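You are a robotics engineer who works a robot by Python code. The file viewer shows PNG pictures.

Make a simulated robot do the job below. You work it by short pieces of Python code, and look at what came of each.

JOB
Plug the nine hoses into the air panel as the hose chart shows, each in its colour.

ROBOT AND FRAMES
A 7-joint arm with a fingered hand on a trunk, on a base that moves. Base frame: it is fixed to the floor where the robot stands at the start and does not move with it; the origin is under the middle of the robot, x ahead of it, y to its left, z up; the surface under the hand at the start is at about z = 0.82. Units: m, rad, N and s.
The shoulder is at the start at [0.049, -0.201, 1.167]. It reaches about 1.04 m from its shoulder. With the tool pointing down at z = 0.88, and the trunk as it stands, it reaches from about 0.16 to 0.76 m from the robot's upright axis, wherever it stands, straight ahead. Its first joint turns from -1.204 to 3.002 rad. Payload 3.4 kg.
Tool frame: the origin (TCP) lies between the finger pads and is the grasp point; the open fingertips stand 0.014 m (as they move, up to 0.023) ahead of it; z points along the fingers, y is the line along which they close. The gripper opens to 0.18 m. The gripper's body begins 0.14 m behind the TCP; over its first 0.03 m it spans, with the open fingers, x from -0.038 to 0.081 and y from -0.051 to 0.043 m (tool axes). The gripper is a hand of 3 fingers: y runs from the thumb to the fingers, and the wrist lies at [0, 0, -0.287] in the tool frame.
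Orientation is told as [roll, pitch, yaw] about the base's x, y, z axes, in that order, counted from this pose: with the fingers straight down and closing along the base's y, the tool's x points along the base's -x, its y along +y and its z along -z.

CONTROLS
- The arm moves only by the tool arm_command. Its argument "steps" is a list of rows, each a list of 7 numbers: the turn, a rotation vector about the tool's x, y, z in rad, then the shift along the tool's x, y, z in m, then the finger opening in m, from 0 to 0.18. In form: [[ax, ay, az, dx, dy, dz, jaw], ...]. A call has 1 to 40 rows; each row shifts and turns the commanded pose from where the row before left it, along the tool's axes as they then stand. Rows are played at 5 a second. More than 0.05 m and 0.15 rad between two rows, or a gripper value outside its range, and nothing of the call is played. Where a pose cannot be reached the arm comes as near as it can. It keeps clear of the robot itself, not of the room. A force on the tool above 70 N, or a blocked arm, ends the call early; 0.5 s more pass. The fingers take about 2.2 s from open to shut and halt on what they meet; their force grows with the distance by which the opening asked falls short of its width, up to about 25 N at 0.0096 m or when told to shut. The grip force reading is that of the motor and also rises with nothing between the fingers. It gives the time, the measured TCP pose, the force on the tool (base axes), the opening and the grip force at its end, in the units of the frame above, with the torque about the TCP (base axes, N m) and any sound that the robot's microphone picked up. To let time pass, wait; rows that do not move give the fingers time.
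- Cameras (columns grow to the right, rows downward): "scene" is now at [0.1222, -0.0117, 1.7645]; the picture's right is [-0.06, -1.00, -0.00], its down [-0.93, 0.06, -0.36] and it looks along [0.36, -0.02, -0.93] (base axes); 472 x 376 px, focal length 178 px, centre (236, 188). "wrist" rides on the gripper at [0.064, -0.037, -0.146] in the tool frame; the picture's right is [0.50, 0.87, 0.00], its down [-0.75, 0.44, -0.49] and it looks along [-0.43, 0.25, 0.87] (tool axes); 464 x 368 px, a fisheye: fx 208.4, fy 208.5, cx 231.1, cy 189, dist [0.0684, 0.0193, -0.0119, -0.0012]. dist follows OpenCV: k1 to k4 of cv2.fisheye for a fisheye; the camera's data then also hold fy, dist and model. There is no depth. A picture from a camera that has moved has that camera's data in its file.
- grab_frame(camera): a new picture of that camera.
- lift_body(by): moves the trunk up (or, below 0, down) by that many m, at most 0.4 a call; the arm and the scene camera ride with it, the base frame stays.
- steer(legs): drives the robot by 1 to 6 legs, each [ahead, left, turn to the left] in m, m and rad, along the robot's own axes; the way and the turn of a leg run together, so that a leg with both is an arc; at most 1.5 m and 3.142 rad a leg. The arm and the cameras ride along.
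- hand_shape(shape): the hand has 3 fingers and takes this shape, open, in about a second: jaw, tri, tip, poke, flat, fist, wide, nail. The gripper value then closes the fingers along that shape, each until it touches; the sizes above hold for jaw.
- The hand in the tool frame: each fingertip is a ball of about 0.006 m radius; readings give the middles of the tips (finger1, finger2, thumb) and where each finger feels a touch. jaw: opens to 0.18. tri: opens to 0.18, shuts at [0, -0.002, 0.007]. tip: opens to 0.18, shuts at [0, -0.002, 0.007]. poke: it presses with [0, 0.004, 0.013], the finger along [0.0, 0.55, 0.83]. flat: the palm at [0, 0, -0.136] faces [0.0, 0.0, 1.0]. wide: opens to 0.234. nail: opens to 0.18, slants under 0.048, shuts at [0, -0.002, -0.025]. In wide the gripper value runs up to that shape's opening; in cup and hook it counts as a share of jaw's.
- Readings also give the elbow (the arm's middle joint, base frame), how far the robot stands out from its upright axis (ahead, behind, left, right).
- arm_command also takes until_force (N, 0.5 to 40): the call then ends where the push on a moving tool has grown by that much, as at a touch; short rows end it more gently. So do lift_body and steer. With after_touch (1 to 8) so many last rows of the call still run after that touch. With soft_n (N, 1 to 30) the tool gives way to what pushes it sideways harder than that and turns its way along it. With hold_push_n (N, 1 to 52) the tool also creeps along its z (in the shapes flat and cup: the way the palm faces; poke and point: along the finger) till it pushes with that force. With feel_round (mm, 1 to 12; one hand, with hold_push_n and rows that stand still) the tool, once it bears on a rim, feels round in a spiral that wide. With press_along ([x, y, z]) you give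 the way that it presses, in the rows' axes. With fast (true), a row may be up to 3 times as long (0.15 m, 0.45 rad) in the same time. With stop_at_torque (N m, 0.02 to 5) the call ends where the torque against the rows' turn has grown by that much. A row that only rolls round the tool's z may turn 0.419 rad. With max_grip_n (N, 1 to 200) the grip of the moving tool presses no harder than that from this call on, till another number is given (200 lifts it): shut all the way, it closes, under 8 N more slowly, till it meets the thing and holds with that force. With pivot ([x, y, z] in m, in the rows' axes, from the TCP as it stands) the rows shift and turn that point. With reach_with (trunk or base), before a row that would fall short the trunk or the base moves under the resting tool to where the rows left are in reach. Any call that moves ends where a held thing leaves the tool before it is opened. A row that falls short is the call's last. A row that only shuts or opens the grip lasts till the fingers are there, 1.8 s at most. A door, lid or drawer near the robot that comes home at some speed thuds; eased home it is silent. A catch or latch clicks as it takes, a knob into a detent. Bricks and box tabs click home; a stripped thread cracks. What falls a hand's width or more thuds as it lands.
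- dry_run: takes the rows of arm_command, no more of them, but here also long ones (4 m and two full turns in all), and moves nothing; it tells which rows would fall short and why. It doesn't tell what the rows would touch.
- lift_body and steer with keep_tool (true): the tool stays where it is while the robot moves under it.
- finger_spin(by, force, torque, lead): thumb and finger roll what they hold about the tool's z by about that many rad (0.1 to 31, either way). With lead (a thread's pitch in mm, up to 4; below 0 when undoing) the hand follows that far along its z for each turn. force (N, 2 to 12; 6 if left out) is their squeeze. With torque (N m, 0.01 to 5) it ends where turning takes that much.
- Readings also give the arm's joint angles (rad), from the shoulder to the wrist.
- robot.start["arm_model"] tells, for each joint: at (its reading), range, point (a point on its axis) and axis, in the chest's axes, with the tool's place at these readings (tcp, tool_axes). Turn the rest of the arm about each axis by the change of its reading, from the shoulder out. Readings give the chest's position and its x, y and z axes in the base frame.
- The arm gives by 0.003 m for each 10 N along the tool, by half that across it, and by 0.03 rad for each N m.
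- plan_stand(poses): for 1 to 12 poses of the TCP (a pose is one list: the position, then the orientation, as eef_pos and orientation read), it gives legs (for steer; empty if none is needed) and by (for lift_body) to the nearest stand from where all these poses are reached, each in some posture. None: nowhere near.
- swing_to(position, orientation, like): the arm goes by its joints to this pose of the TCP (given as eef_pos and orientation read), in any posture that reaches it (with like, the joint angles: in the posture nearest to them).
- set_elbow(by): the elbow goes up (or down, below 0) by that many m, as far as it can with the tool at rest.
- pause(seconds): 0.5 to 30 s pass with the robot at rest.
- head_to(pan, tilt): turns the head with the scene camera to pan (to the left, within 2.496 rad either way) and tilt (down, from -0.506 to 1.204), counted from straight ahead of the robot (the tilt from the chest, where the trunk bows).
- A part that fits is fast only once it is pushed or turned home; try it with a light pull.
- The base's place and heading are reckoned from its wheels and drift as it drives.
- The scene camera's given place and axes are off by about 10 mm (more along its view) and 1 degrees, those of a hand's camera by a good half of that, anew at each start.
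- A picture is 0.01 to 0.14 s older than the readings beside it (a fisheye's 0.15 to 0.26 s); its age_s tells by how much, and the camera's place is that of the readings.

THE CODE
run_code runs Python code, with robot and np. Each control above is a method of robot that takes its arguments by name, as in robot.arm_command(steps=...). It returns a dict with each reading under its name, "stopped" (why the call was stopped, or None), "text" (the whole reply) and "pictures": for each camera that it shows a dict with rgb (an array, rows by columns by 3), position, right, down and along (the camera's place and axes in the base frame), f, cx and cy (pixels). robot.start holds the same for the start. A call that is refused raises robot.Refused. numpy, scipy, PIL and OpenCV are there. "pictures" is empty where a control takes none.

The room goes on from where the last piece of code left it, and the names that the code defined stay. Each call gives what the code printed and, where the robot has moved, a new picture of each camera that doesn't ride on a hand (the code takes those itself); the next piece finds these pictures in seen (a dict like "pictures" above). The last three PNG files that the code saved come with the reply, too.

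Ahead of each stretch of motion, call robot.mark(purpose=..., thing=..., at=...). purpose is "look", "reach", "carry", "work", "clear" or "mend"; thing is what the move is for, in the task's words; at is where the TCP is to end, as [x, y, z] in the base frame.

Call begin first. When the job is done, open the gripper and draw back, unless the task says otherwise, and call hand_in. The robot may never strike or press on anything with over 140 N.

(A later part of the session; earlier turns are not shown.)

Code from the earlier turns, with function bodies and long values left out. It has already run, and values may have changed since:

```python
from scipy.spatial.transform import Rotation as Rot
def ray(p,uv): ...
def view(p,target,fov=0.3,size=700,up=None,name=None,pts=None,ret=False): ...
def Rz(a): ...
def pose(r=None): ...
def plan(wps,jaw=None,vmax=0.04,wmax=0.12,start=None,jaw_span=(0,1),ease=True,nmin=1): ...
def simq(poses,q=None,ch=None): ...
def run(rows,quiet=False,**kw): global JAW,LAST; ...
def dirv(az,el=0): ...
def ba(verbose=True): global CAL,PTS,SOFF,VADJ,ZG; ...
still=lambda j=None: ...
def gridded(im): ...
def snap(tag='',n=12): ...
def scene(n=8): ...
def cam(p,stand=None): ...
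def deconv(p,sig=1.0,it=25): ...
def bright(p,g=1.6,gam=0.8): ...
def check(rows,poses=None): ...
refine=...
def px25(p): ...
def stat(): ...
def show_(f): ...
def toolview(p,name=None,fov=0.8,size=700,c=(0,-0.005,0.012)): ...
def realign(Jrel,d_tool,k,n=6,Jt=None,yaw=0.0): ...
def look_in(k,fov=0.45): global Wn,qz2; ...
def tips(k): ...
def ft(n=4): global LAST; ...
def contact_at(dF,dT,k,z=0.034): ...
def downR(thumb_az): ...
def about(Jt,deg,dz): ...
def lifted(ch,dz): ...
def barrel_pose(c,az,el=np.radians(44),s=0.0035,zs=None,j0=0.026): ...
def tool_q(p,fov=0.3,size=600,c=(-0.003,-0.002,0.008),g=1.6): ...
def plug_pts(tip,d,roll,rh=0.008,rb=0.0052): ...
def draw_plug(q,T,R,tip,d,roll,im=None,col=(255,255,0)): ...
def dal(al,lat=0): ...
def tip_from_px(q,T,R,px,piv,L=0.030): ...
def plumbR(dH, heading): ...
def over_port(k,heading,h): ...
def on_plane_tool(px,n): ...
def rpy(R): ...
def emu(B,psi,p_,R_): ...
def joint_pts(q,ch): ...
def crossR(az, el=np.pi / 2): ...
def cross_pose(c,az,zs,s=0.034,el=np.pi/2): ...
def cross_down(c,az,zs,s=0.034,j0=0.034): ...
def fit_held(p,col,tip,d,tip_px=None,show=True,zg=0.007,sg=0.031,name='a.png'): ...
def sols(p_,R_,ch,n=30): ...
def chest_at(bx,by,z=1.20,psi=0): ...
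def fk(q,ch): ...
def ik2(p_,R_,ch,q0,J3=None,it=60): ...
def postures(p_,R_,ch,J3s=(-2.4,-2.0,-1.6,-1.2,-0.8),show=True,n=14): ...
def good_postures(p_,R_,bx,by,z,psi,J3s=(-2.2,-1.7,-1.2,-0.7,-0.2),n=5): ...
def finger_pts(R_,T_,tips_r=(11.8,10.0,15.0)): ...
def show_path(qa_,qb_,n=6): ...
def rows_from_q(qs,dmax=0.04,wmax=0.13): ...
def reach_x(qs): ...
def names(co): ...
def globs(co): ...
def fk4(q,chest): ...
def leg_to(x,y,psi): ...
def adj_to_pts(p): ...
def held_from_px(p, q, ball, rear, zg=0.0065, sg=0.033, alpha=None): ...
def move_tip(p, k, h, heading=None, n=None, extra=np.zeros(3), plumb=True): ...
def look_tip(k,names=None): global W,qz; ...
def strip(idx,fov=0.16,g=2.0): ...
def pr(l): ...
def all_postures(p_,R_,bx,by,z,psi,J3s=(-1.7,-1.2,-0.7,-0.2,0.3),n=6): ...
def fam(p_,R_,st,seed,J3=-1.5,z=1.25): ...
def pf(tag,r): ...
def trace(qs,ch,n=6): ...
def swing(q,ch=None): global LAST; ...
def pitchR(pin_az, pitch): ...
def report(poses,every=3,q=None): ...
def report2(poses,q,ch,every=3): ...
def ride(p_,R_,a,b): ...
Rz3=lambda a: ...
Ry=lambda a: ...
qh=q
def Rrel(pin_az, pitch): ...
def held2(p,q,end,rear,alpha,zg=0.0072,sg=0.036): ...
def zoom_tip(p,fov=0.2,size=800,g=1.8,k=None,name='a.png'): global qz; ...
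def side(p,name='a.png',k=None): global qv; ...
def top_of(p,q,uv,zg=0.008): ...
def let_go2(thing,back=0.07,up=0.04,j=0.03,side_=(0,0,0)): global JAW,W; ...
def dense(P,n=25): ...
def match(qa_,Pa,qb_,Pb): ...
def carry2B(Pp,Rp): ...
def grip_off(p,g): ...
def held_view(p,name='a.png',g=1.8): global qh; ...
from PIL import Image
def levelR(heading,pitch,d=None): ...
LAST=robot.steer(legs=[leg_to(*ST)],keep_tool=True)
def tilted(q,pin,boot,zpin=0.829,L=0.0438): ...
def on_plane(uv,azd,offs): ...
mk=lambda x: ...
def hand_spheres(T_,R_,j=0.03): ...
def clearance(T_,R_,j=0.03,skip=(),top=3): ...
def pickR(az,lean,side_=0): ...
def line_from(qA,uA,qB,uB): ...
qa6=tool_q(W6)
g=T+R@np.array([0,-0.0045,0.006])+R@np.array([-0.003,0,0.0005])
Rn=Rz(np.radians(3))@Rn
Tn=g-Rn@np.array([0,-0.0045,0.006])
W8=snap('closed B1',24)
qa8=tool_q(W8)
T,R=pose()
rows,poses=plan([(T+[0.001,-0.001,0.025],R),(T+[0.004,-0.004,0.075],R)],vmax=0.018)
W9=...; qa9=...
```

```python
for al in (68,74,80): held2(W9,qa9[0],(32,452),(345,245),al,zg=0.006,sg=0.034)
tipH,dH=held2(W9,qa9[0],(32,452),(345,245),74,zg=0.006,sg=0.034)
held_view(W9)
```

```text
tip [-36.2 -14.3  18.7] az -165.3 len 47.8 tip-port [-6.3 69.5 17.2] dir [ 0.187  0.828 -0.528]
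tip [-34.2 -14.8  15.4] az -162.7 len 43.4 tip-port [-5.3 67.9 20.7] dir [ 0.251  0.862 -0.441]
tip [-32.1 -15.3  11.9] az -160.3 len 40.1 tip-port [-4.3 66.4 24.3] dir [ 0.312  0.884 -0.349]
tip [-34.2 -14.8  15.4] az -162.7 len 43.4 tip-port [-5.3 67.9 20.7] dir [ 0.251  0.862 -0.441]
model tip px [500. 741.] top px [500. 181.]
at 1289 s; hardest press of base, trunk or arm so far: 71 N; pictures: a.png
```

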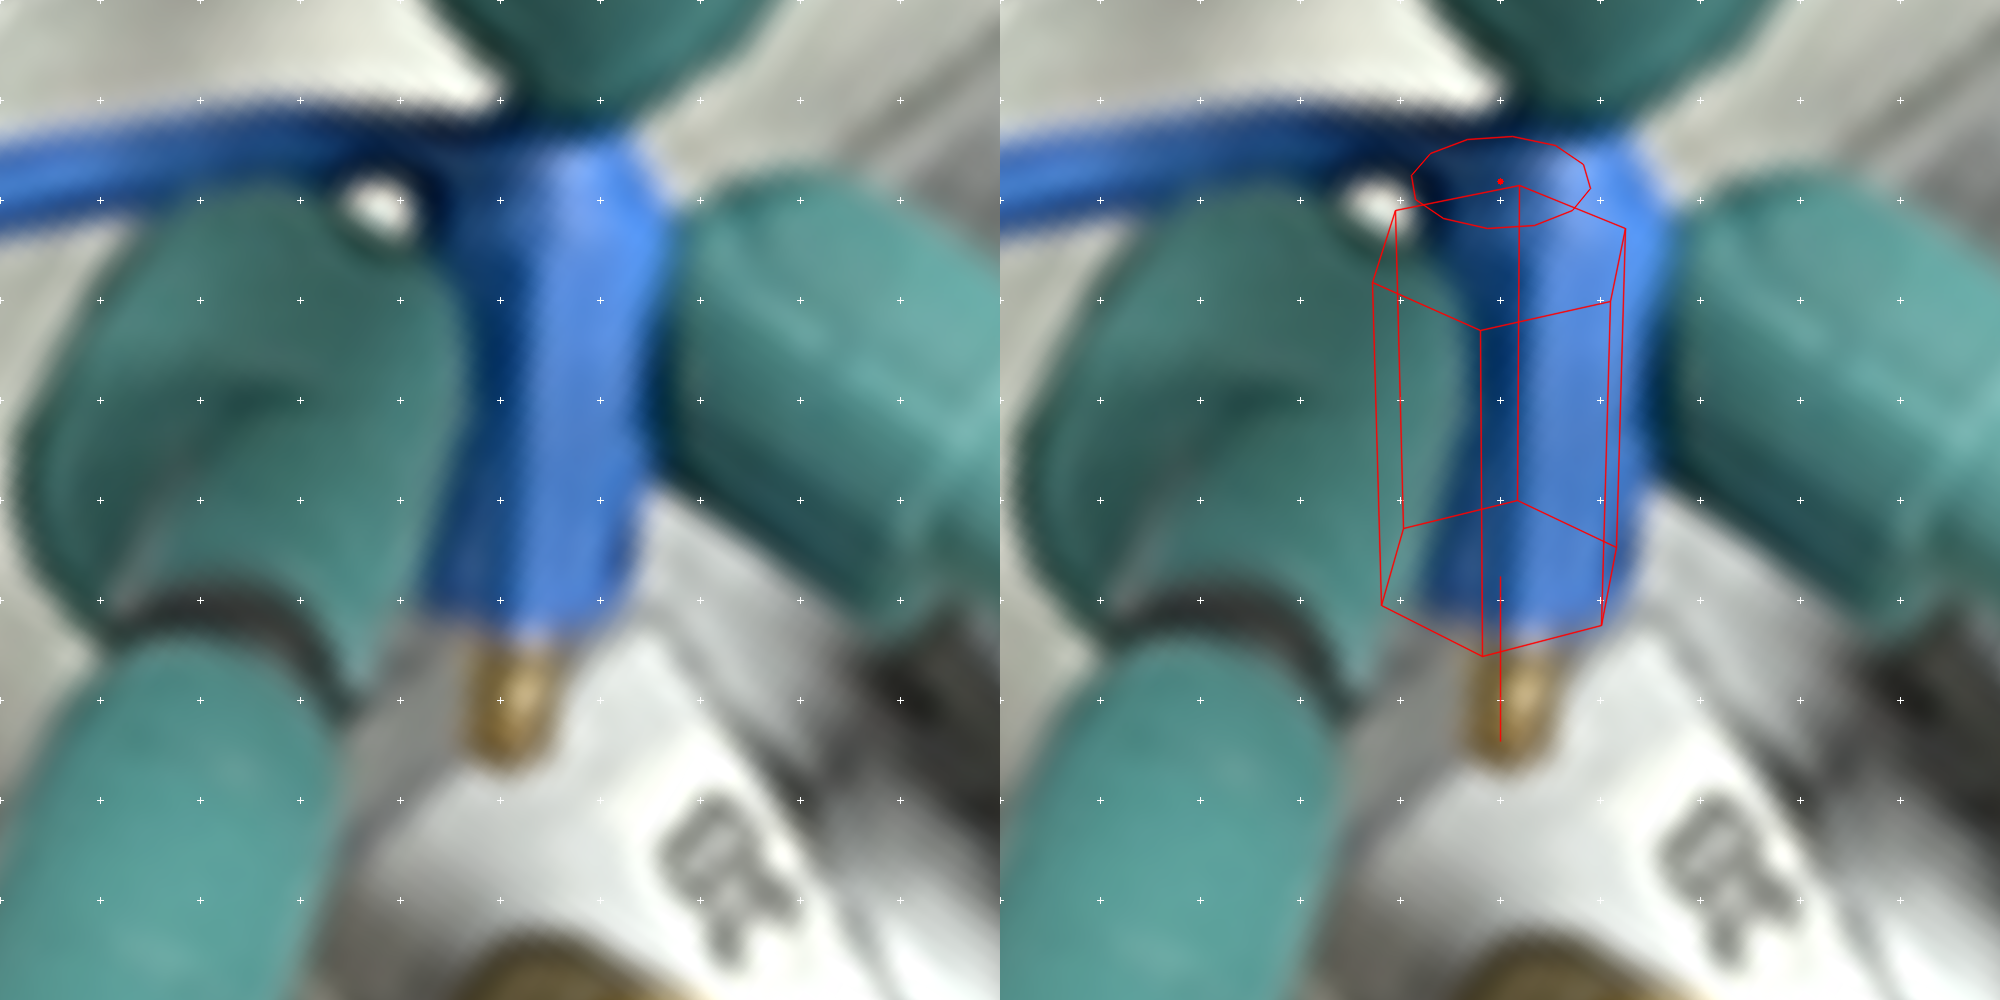

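```python
for al in (72,78): held2(W9,qh,(505,742),(560,165),al,zg=0.006,sg=0.032)
tipH,dH=held2(W9,qh,(505,742),(560,165),75,zg=0.006,sg=0.032)
Rf=plumbR(dH,np.radians(95)); print(Rf.round(2))
for hd in (88,92,96,100):
    R_=plumbR(dH,np.radians(hd))
    print(hd,[clearance(np.array(PTS['LR'])+[0,0,h]-R_@tipH,R_,0.013,skip=('LR',)) for h in (-0.0135,)])
T,R=pose()
def swing_twist(Ra,Rb):
    ax=np.cross(Ra[:,2],Rb[:,2]); ang=np.arctan2(np.linalg.norm(ax),Ra[:,2]@Rb[:,2]); sw=ax/np.linalg.norm(ax)*ang
    M=(Rot.from_rotvec(sw).as_matrix()@Ra).T@Rb; return sw,np.arctan2(M[1,0],M[0,0])
sw,tw=swing_twist(R,Rf); tw=tw%(2*np.pi); print(np.degrees(np.linalg.norm(sw)),np.degrees(tw))
def Rmix(fs,ft,Ra=R,sw=sw,tw=tw): return Rot.from_rotvec(sw*fs).as_matrix()@Ra@Rz(tw*ft)
wps=[(np.array([0.578,0.018,1.07]),Rmix(0,0)),(np.array([0.59,-0.01,1.22]),Rmix(0.15,0.12)),(np.array([0.60,-0.05,1.37]),Rmix(0.4,0.35))]
rows,poses=plan(wps,vmax=0.035); report(poses); check(rows,poses)
wps2=[(np.array([0.62,-0.22,1.38]),Rmix(0.55,0.6)),(np.array([0.63,-0.37,1.27]),Rmix(0.62,0.85)),(np.array([0.62,-0.25,1.12]),Rmix(0.85,1)),(np.array([0.60,-0.05,1.02]),Rmix(1,1))]
rows2,poses2=plan(wps2,vmax=0.035,start=poses[-1]); report(poses2,q=simq(poses)[-1][0])
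```

```text
tip [-34.7 -14.4  15.9] az -159.1 len 44.7 tip-port [-5.7 68.4 20.2] dir [ 0.3    0.826 -0.477]
tip [-32.8 -14.9  12.7] az -156.3 len 41.3 tip-port [-4.8 66.9 23.5] dir [ 0.367  0.846 -0.387]
tip [-33.8 -14.7  14.3] az -157.6 len 42.8 tip-port [-5.2 67.7 21.8] dir [ 0.334  0.837 -0.433]
[[-0.4   0.91 -0.08]
 [ 0.21  0.18  0.96]
 [ 0.89  0.37 -0.26]]
88 [[(4.6, 'SF', 'thp'), (19.8, 'cylC', 'f2d'), (20.1, 'LF', 'f2p')]]
92 [[(8.9, 'SF', 'thp'), (16.2, 'CF', 'f2p'), (17.6, 'cylC', 'f2d')]]
96 [[(9.6, 'CF', 'f2p'), (13.8, 'SF', 'thp'), (16.6, 'cylC', 'f2d')]]
100 [[(3.0, 'CF', 'f2p'), (16.6, 'cylC', 'f2d'), (18.6, 'SF', 'thp')]]
82.59905838871607 144.49087815149676
0 tcp [0.57, 0.03, 0.94] q [1.62, -0.01, -1.64, 1.31, 1.71, -1.68, -1.8] e0.000 el [0.43, -0.25, 1.25] fe [0.51, 0.1, 1.23] w [0.6, 0.06, 1.16]
3 tcp [0.58, 0.02, 1.03] q [1.79, -0.0, -1.63, 1.28, 1.86, -1.74, -1.83] e0.000 el [0.42, -0.25, 1.31] fe [0.51, 0.09, 1.32] w [0.61, 0.06, 1.25]
6 tcp [0.58, 0.01, 1.12] q [1.94, 0.03, -1.59, 1.22, 2.01, -1.79, -1.79] e0.000 el [0.41, -0.27, 1.37] fe [0.52, 0.07, 1.42] w [0.62, 0.03, 1.35]
9 tcp [0.59, -0.01, 1.22] q [2.06, 0.1, -1.53, 1.14, 2.13, -1.83, -1.67] e0.000 el [0.39, -0.29, 1.41] fe [0.54, 0.02, 1.52] w [0.63, -0.03, 1.45]
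12 tcp [0.6, -0.03, 1.3] q [2.12, 0.15, -1.45, 0.98, 2.22, -1.89, -1.46] e0.000 el [0.38, -0.31, 1.43] fe [0.55, -0.05, 1.6] w [0.64, -0.09, 1.52]
15 tcp [0.6, -0.05, 1.36] q [2.15, 0.2, -1.36, 0.89, 2.26, -1.9, -1.21] e0.000 el [0.37, -0.33, 1.45] fe [0.56, -0.11, 1.66] w [0.64, -0.14, 1.57]
16 tcp [0.6, -0.05, 1.37] q [2.15, 0.21, -1.33, 0.89, 2.25, -1.9, -1.18] e0.000 el [0.37, -0.33, 1.45] fe [0.55, -0.12, 1.67] w [0.64, -0.15, 1.58]
17 every row is in reach | model: end [ 2.15  0.21 -1.33  0.89  2.25 -1.9  -1.18] err 0.0000
0 tcp [0.6, -0.06, 1.37] q [2.14, 0.23, -1.32, 0.89, 2.25, -1.91, -1.14] e0.000 el [0.37, -0.34, 1.44] fe [0.56, -0.14, 1.67] w [0.64, -0.16, 1.58]
3 tcp [0.61, -0.14, 1.38] q [2.12, 0.38, -1.3, 0.88, 2.29, -1.96, -0.93] e0.000 el [0.36, -0.4, 1.43] fe [0.58, -0.24, 1.67] w [0.65, -0.27, 1.57]
6 tcp [0.62, -0.23, 1.38] q [2.1, 0.52, -1.28, 0.84, 2.31, -2.0, -0.71] e0.000 el [0.35, -0.45, 1.42] fe [0.59, -0.35, 1.66] w [0.66, -0.37, 1.56]
9 tcp [0.63, -0.32, 1.33] q [2.08, 0.63, -1.41, 0.76, 2.36, -2.01, -0.61] e0.015 el [0.34, -0.48, 1.4] fe [0.61, -0.44, 1.62] w [0.66, -0.47, 1.51]
12 tcp [0.63, -0.37, 1.26] q [1.94, 0.78, -1.4, 0.87, 2.37, -1.96, -0.39] e0.000 el [0.32, -0.53, 1.35] fe [0.63, -0.5, 1.54] w [0.66, -0.53, 1.42]
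15 tcp [0.63, -0.31, 1.18] q [1.67, 0.91, -1.26, 1.17, 2.44, -1.7, -0.16] e0.000 el [0.31, -0.57, 1.27] fe [0.62, -0.49, 1.42] w [0.66, -0.5, 1.31]
18 tcp [0.62, -0.24, 1.11] q [1.38, 0.93, -1.09, 1.4, 2.43, -1.43, -0.01] e0.000 el [0.29, -0.58, 1.2] fe [0.6, -0.45, 1.33] w [0.64, -0.44, 1.21]
21 tcp [0.61, -0.15, 1.06] q [1.13, 0.84, -0.93, 1.54, 2.33, -1.25, 0.03] e0.000 el [0.3, -0.56, 1.14] fe [0.59, -0.39, 1.25] w [0.63, -0.36, 1.14]
24 tcp [0.6, -0.06, 1.02] q [0.95, 0.7, -0.82, 1.62, 2.19, -1.13, 0.08] e0.000 el [0.31, -0.51, 1.07] fe [0.57, -0.32, 1.19] w [0.62, -0.28, 1.09]
25 tcp [0.6, -0.05, 1.02] q [0.92, 0.67, -0.79, 1.63, 2.15, -1.13, 0.1] e0.000 el [0.3, -0.51, 1.06] fe [0.57, -0.31, 1.19] w [0.62, -0.27, 1.08]
at 1289 s; hardest press of base, trunk or arm so far: 71 N; pictures: scene
```

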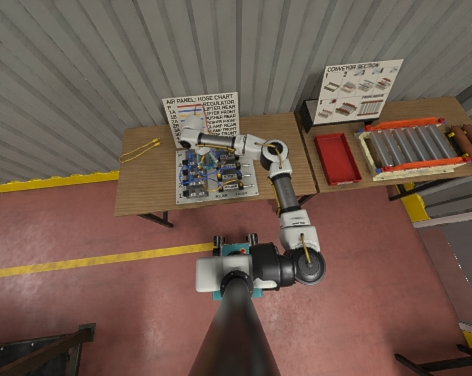

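```python
wps=[(np.array([0.578,0.018,1.07]),Rmix(0,0)),(np.array([0.59,-0.005,1.20]),Rmix(0.15,0.12)),(np.array([0.595,-0.03,1.30]),Rmix(0.32,0.28))]
rows,poses=plan(wps,vmax=0.033)
if check(rows,poses):
    run(rows+[still()]*2,quiet=True); stat(); print(LAST['joint angles'])
    W10=snap('high B1',12)
    S=scene(16)
    qs_=view(bright(deconv(cam(S),0.8,15),1.3),[0.62,-0.03,1.05],fov=0.7,size=1000,ret=True)
    Image.fromarray(gridded(qs_['rgb'])).save('a.png')
    Image.fromarray(np.clip(bright(W10,1.3)['rgb'],0,255).astype(np.uint8)).resize((1160,920),Image.BICUBIC).save('b.png')
```

```text
15 every row is in reach | model: end [ 2.09  0.22 -1.41  1.08  2.22 -1.82 -1.3 ] err 0.0000
None w 0.0168 10.1 F [-0.09, -0.38, 0.03] [[0.0088, 0.0068, 0.0061], [-0.0101, 0.0078, 0.0061], [-0.0002, -0.0129, 0.0058]] touch [[0.0055, 0.0047, 0.007], [-0.0083, 0.0044, 0.0061], [-0.0011, -0.0095, 0.0061]] pinch [ 0.5959 -0.0307  1.294 ] None
[2.08, 0.225, -1.389, 1.105, 2.204, -1.819, -1.276]
at 1295 s; hardest press of base, trunk or arm so far: 71 N; pictures: scene, a.png, b.png
```

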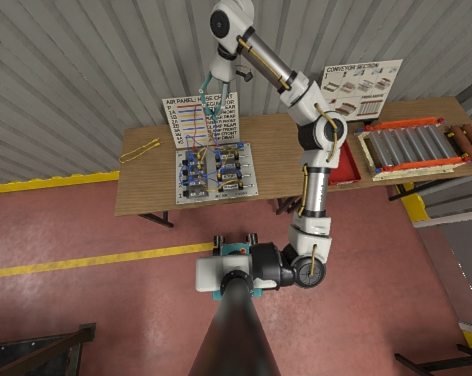

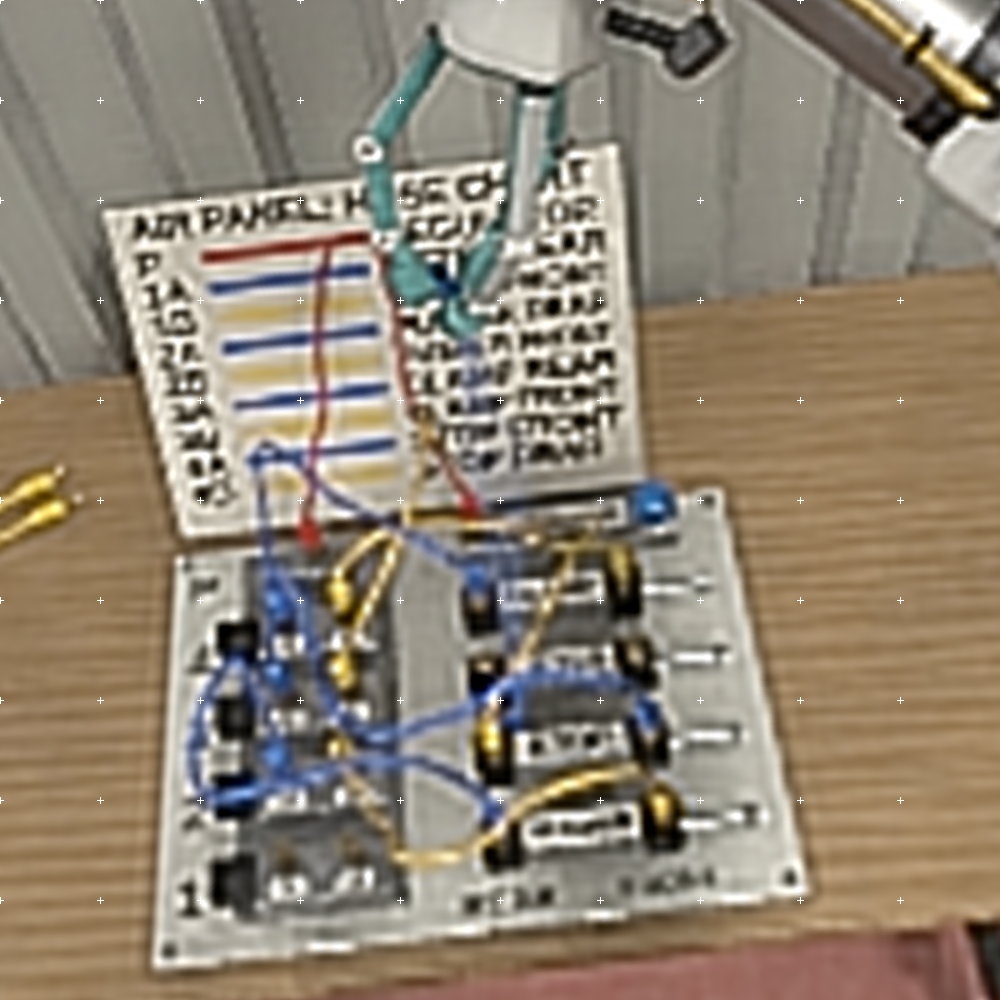

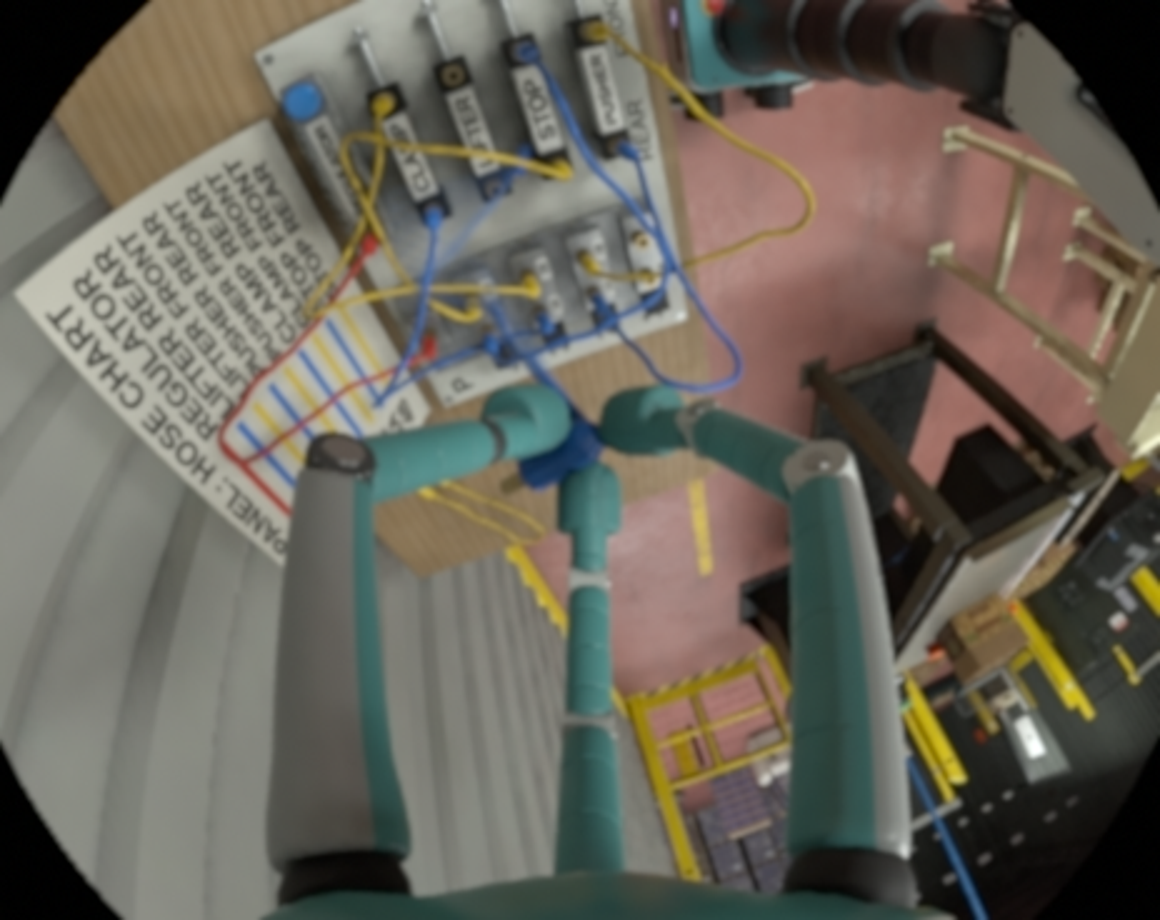

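```python
wps=[(np.array([0.605,-0.025,1.39]),Rmix(0.52,0.42)),(np.array([0.61,-0.03,1.47]),Rmix(0.72,0.55))]
rows,poses=plan(wps,vmax=0.02); report(poses)
if check(rows,poses):
    run(rows+[still()]*2,quiet=True); stat(); print(LAST['joint angles'])
    W10=snap('high B1',4)
    S=scene(4)
    qs_=view(bright(cam(S),1.3),[0.62,-0.03,1.10],fov=0.9,size=1000,ret=True)
    Image.fromarray(gridded(qs_['rgb'])).save('a.png')
    Image.fromarray(np.clip(bright(W10,1.3)['rgb'],0,255).astype(np.uint8)).resize((1160,920),Image.BICUBIC).save('b.png')
```

```text
0 tcp [0.6, -0.03, 1.31] q [2.07, 0.23, -1.38, 1.08, 2.21, -1.83, -1.27] e0.000 el [0.38, -0.34, 1.43] fe [0.55, -0.08, 1.61] w [0.63, -0.11, 1.52]
3 tcp [0.6, -0.03, 1.36] q [2.08, 0.23, -1.29, 0.97, 2.24, -1.82, -1.09] e0.000 el [0.38, -0.34, 1.43] fe [0.56, -0.12, 1.65] w [0.64, -0.14, 1.56]
6 tcp [0.61, -0.03, 1.41] q [2.08, 0.25, -1.16, 0.89, 2.25, -1.8, -0.85] e0.000 el [0.38, -0.35, 1.43] fe [0.56, -0.17, 1.68] w [0.64, -0.17, 1.59]
9 tcp [0.61, -0.03, 1.46] q [2.05, 0.29, -1.01, 0.87, 2.25, -1.75, -0.61] e0.000 el [0.38, -0.37, 1.43] fe [0.56, -0.22, 1.7] w [0.64, -0.21, 1.61]
10 tcp [0.61, -0.03, 1.47] q [2.04, 0.29, -0.97, 0.88, 2.23, -1.75, -0.57] e0.000 el [0.38, -0.37, 1.42] fe [0.55, -0.23, 1.7] w [0.64, -0.21, 1.61]
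11 every row is in reach | model: end [ 2.04  0.29 -0.97  0.88  2.23 -1.75 -0.57] err 0.0000
None w 0.0166 9.9 F [-0.39, -0.28, -0.09] [[0.0088, 0.0068, 0.0061], [-0.0092, 0.0075, 0.0055], [-0.0002, -0.0129, 0.0058]] touch [[0.005, 0.0046, 0.0075], [-0.0078, 0.0042, 0.0058], [-0.0018, -0.0097, 0.0063]] pinch [ 0.6085 -0.0224  1.4673] None
[2.175, 0.318, -1.285, 0.864, 2.487, -1.648, -0.658]
at 1298 s; hardest press of base, trunk or arm so far: 71 N; pictures: scene, a.png, b.png
```

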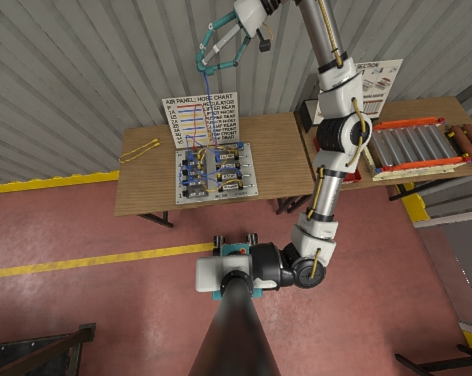

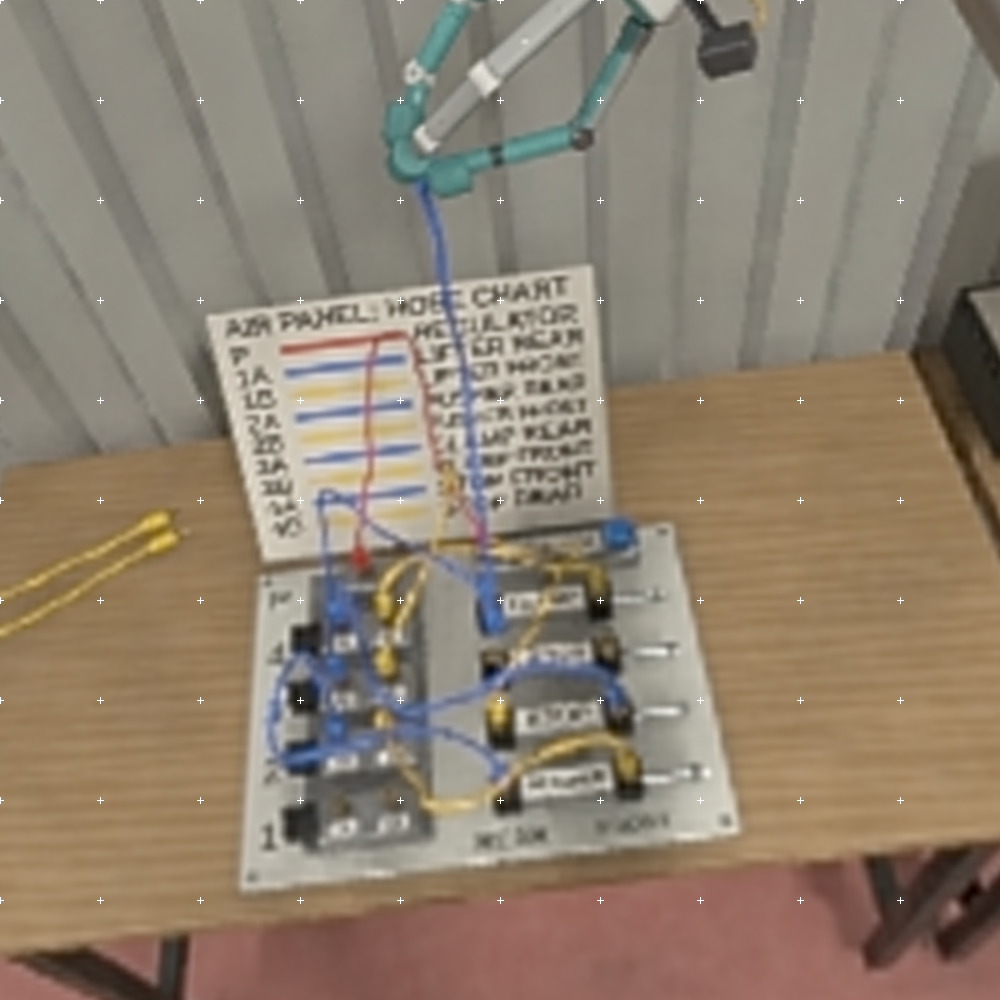

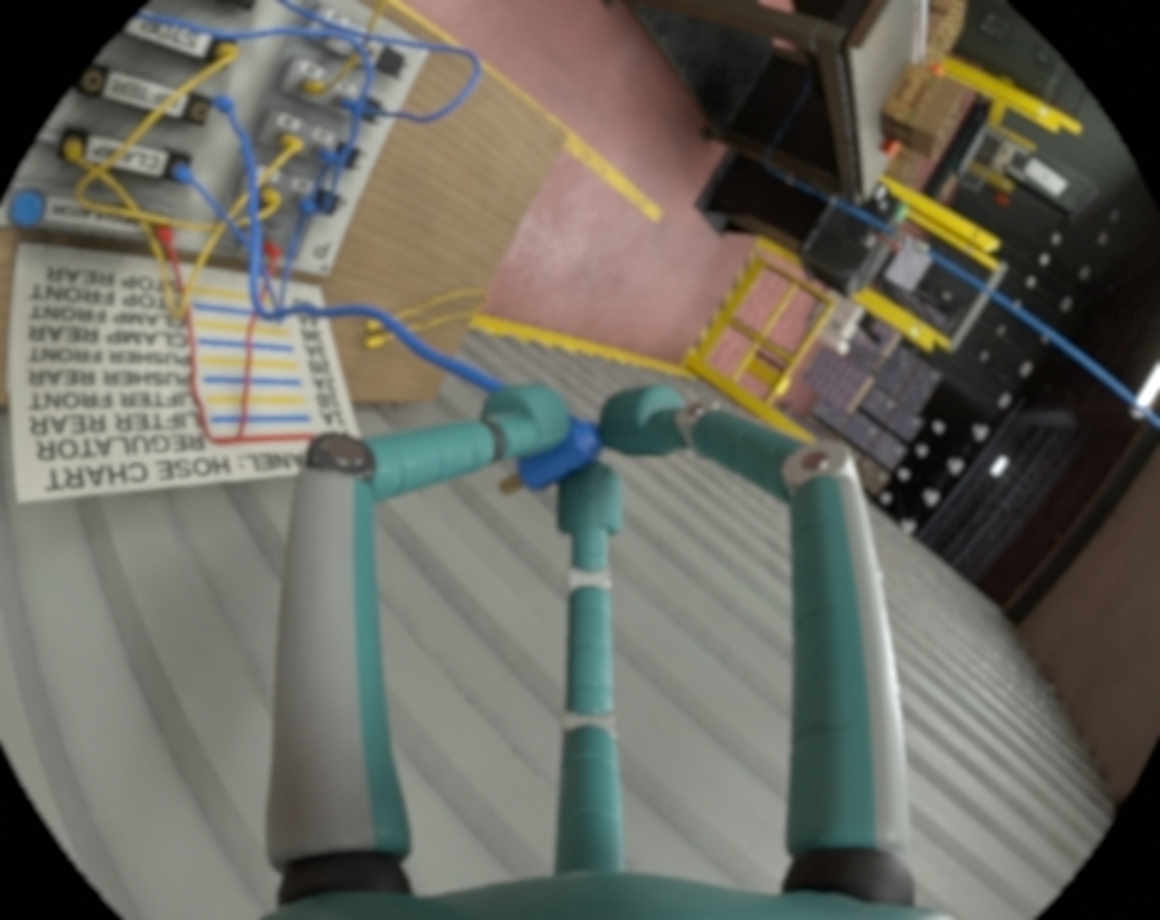

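```python
def tri2(qa_,ua,qb_,ub):
    oa,ob=np.array(qa_['position']),np.array(qb_['position']); ra,rb=ray(qa_,np.array(ua,float)),ray(qb_,np.array(ub,float))
    t=np.linalg.lstsq(np.c_[ra,-rb],ob-oa,rcond=None)[0]; return ((oa+ra*t[0]+ob+rb*t[1])/2).round(3),round(np.linalg.norm(oa+ra*t[0]-ob-rb*t[1]),3)
print(tri2(qs_,(494,622),cam(W10),(222/2.5,102/2.5)))
Y=lambda a,R_: Rz(np.radians(a))@R_
wps=[(np.array([0.60,-0.10,1.50]),Y(-10,Rmix(0.80,0.65))),(np.array([0.585,-0.28,1.47]),Y(-30,Rmix(0.85,0.8))),(np.array([0.575,-0.385,1.37]),Y(-35,Rmix(0.9,0.92))),(np.array([0.58,-0.36,1.27]),Y(-28,Rmix(0.92,1))),(np.array([0.60,-0.22,1.14]),Y(-10,Rmix(0.95,1)))]
rows,poses=plan(wps,vmax=0.03); report(poses); check(rows,poses)
```

```text
(array([ 0.569, -0.014,  0.973]), np.float64(0.0))
0 tcp [0.61, -0.03, 1.48] q [2.13, 0.34, -1.18, 0.89, 2.41, -1.66, -0.59] e0.000 el [0.36, -0.39, 1.44] fe [0.55, -0.23, 1.7] w [0.63, -0.22, 1.62]
3 tcp [0.6, -0.09, 1.5] q [2.04, 0.53, -1.01, 1.15, 2.3, -1.57, -0.18] e0.000 el [0.35, -0.46, 1.41] fe [0.5, -0.31, 1.69] w [0.6, -0.29, 1.62]
6 tcp [0.59, -0.18, 1.49] q [1.95, 0.76, -0.91, 1.39, 2.24, -1.5, 0.14] e0.000 el [0.32, -0.53, 1.36] fe [0.45, -0.39, 1.66] w [0.55, -0.38, 1.6]
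9 tcp [0.59, -0.26, 1.48] q [1.88, 0.96, -0.85, 1.54, 2.2, -1.47, 0.39] e0.000 el [0.27, -0.59, 1.33] fe [0.4, -0.45, 1.63] w [0.51, -0.46, 1.58]
12 tcp [0.58, -0.34, 1.44] q [1.75, 1.15, -0.78, 1.62, 2.23, -1.44, 0.49] e0.000 el [0.22, -0.63, 1.29] fe [0.38, -0.52, 1.59] w [0.49, -0.53, 1.54]
15 tcp [0.58, -0.38, 1.37] q [1.53, 1.34, -0.73, 1.73, 2.31, -1.3, 0.52] e0.000 el [0.16, -0.66, 1.26] fe [0.37, -0.55, 1.52] w [0.47, -0.57, 1.46]
18 tcp [0.58, -0.36, 1.28] q [1.3, 1.38, -0.72, 1.77, 2.41, -1.19, 0.46] e0.000 el [0.14, -0.66, 1.24] fe [0.41, -0.55, 1.45] w [0.5, -0.56, 1.37]
21 tcp [0.59, -0.32, 1.21] q [1.1, 1.27, -0.65, 1.76, 2.42, -1.19, 0.32] e0.000 el [0.18, -0.65, 1.2] fe [0.46, -0.53, 1.39] w [0.53, -0.53, 1.29]
24 tcp [0.6, -0.25, 1.15] q [0.98, 1.07, -0.58, 1.75, 2.31, -1.23, 0.28] e0.000 el [0.22, -0.62, 1.15] fe [0.5, -0.48, 1.33] w [0.57, -0.47, 1.23]
26 tcp [0.6, -0.22, 1.14] q [0.94, 0.97, -0.53, 1.74, 2.24, -1.26, 0.29] e0.000 el [0.25, -0.6, 1.12] fe [0.51, -0.46, 1.31] w [0.58, -0.44, 1.22]
27 every row is in reach | model: end [ 0.94  0.97 -0.53  1.74  2.24 -1.26  0.29] err 0.0000
at 1298 s; hardest press of base, trunk or arm so far: 71 N; pictures: scene
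```

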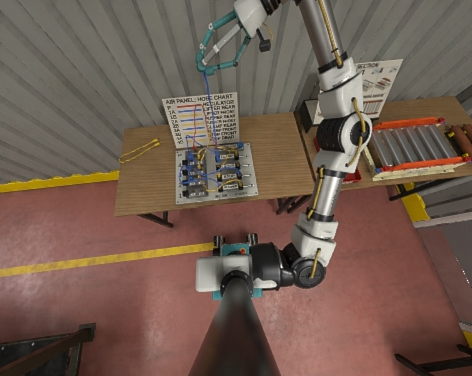

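```python
wps=[(np.array([0.615,-0.10,1.50]),Y(-10,Rmix(0.80,0.65))),(np.array([0.61,-0.28,1.47]),Y(-30,Rmix(0.85,0.8))),(np.array([0.60,-0.385,1.37]),Y(-35,Rmix(0.9,0.92))),(np.array([0.60,-0.36,1.27]),Y(-28,Rmix(0.92,1))),(np.array([0.605,-0.22,1.14]),Y(-10,Rmix(0.95,1)))]
rows,poses=plan(wps,vmax=0.028)
if check(rows,poses):
    run(rows+[still()]*2,quiet=True); stat(); print(LAST['joint angles'],LAST['elbow'])
    W11=snap('carry B1',8)
    S=scene(8)
    qs_=view(bright(cam(S),1.3),[0.60,-0.2,0.95],fov=0.7,size=1000,ret=True)
    Image.fromarray(gridded(qs_['rgb'])).save('a.png')
    Image.fromarray(np.clip(bright(W11,1.3)['rgb'],0,255).astype(np.uint8)).resize((1160,920),Image.BICUBIC).save('b.png')
```

```text
29 every row is in reach | model: end [ 0.91  0.93 -0.48  1.72  2.2  -1.3   0.32] err 0.0000
None w 0.0164 9.4 F [0.61, 0.1, -0.45] [[0.0079, 0.007, 0.0061], [-0.0092, 0.0075, 0.0055], [-0.0002, -0.0129, 0.0058]] touch [[0.0031, 0.0042, 0.0069], [-0.0082, 0.0045, 0.0056], [-0.0007, -0.0095, 0.0063]] pinch [ 0.6052 -0.2159  1.1335] None
[1.553, 1.124, -1.379, 1.677, 2.639, -1.042, 0.007] [0.2422, -0.6208, 1.2424]
at 1306 s; hardest press of base, trunk or arm so far: 71 N; pictures: scene, a.png, b.png
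```

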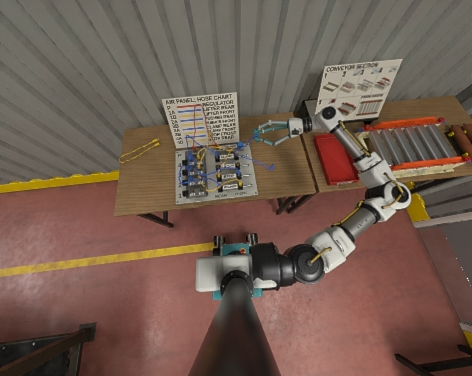

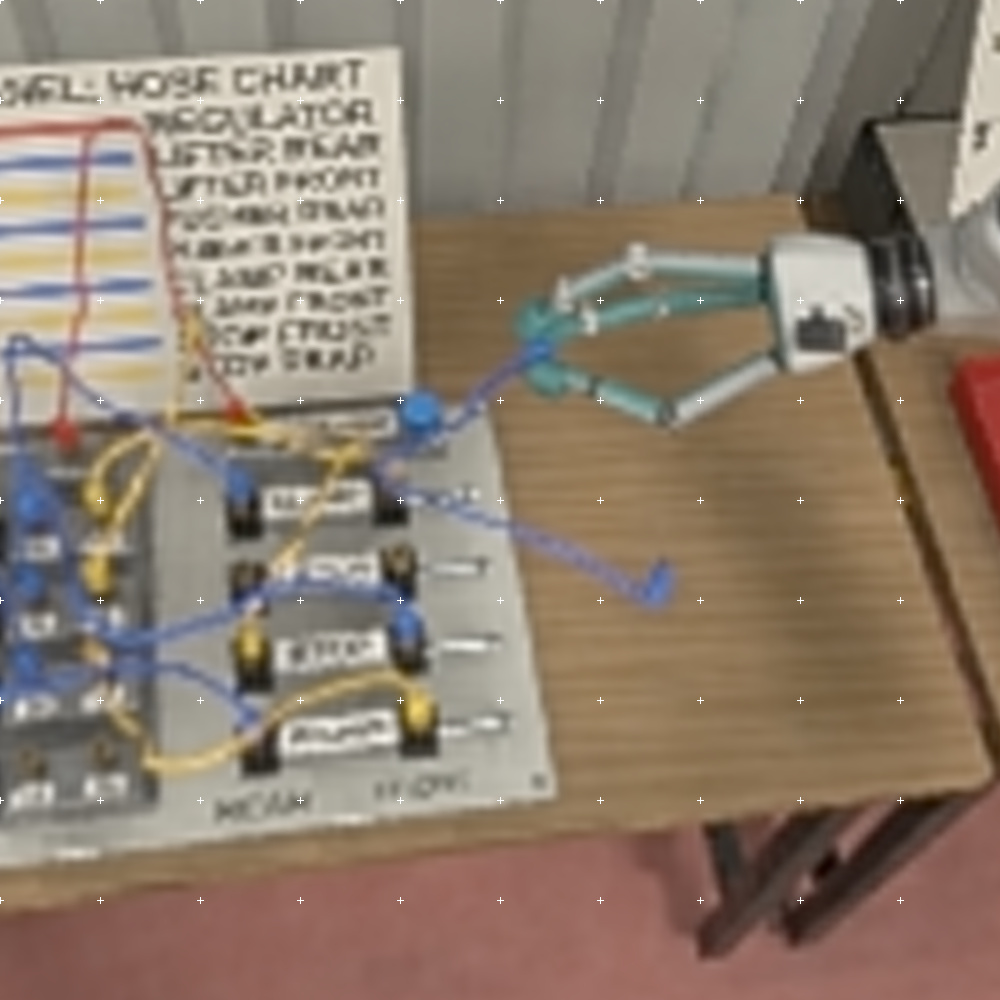

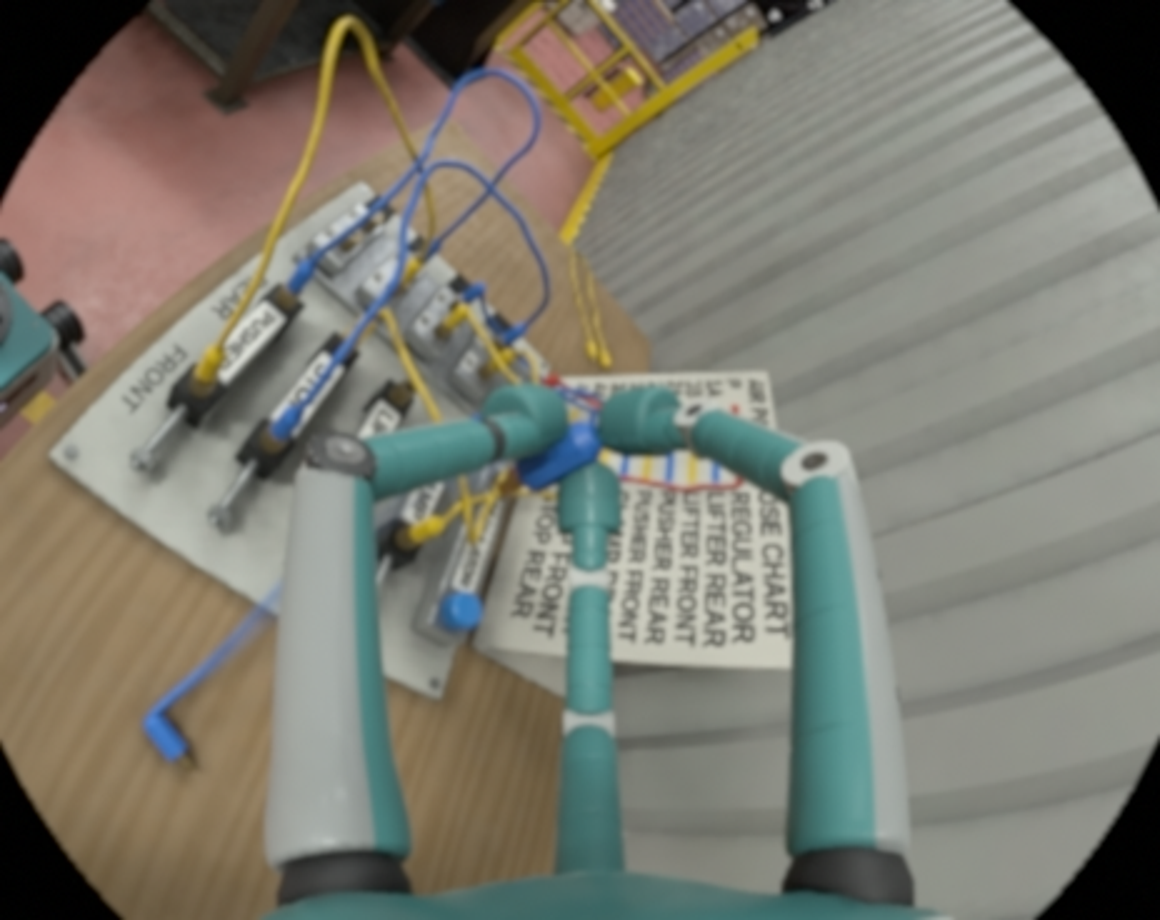

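```python
Pq,Rq=over_port('LR',np.radians(94),0.065)
print(Pq.round(3))
rows,poses=plan([(Pq+[0.008,-0.07,0.085],Y(-3,Rq)),(Pq+[0,-0.008,0.025],Rq),(Pq,Rq)],vmax=0.025); report(poses)
if check(rows,poses):
    run(rows+[still()]*2,quiet=True); stat(); print(LAST['joint angles'],LAST['elbow'])
    W12=snap('over LR',16); refine(W12,['LR','LF','1A','1B'],search=0.006)
    held_view(W12)
    Image.fromarray(np.clip(bright(W12,1.3)['rgb'],0,255).astype(np.uint8)).resize((1160,920),Image.BICUBIC).save('b.png')
```

```text
[ 0.59  -0.012  0.987]
0 tcp [0.6, -0.21, 1.14] q [1.46, 1.1, -1.27, 1.67, 2.59, -1.06, 0.03] e0.000 el [0.25, -0.62, 1.23] fe [0.54, -0.45, 1.32] w [0.59, -0.43, 1.21]
3 tcp [0.6, -0.15, 1.11] q [1.23, 0.99, -1.04, 1.72, 2.43, -1.02, 0.11] e0.000 el [0.27, -0.6, 1.18] fe [0.54, -0.4, 1.29] w [0.6, -0.37, 1.18]
6 tcp [0.6, -0.09, 1.08] q [1.05, 0.83, -0.89, 1.73, 2.27, -1.01, 0.15] e0.000 el [0.29, -0.56, 1.12] fe [0.54, -0.34, 1.24] w [0.6, -0.31, 1.14]
9 tcp [0.59, -0.03, 1.03] q [0.93, 0.68, -0.83, 1.71, 2.11, -1.03, 0.17] e0.000 el [0.3, -0.51, 1.07] fe [0.55, -0.29, 1.2] w [0.6, -0.26, 1.09]
12 tcp [0.59, -0.01, 0.99] q [0.83, 0.59, -0.77, 1.66, 2.02, -1.07, 0.13] e0.000 el [0.3, -0.48, 1.03] fe [0.55, -0.27, 1.15] w [0.61, -0.24, 1.05]
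13 every row is in reach | model: end [ 0.83  0.59 -0.77  1.66  2.02 -1.07  0.13] err 0.0000
None w 0.0164 10.2 F [-0.29, 0.1, 0.19] [[0.0095, 0.006, 0.0065], [-0.0092, 0.0075, 0.0055], [-0.0002, -0.0129, 0.0058]] touch [[0.0051, 0.0034, 0.0067], [-0.0071, 0.0044, 0.006], [-0.001, -0.0091, 0.0056]] pinch [ 0.5881 -0.0074  0.985 ] None
[1.182, 0.723, -1.274, 1.625, 2.445, -0.831, -0.11] [0.3281, -0.5203, 1.1279]
ports ['LR', '1A', '1B'] adj [ 0.4  0.2 -0.2 -0.6 -1.  -0.1] rms px 0.08
model tip px [500. 752.] top px [500. 170.]
at 1309 s; hardest press of base, trunk or arm so far: 71 N; pictures: scene, a.png, b.png
```

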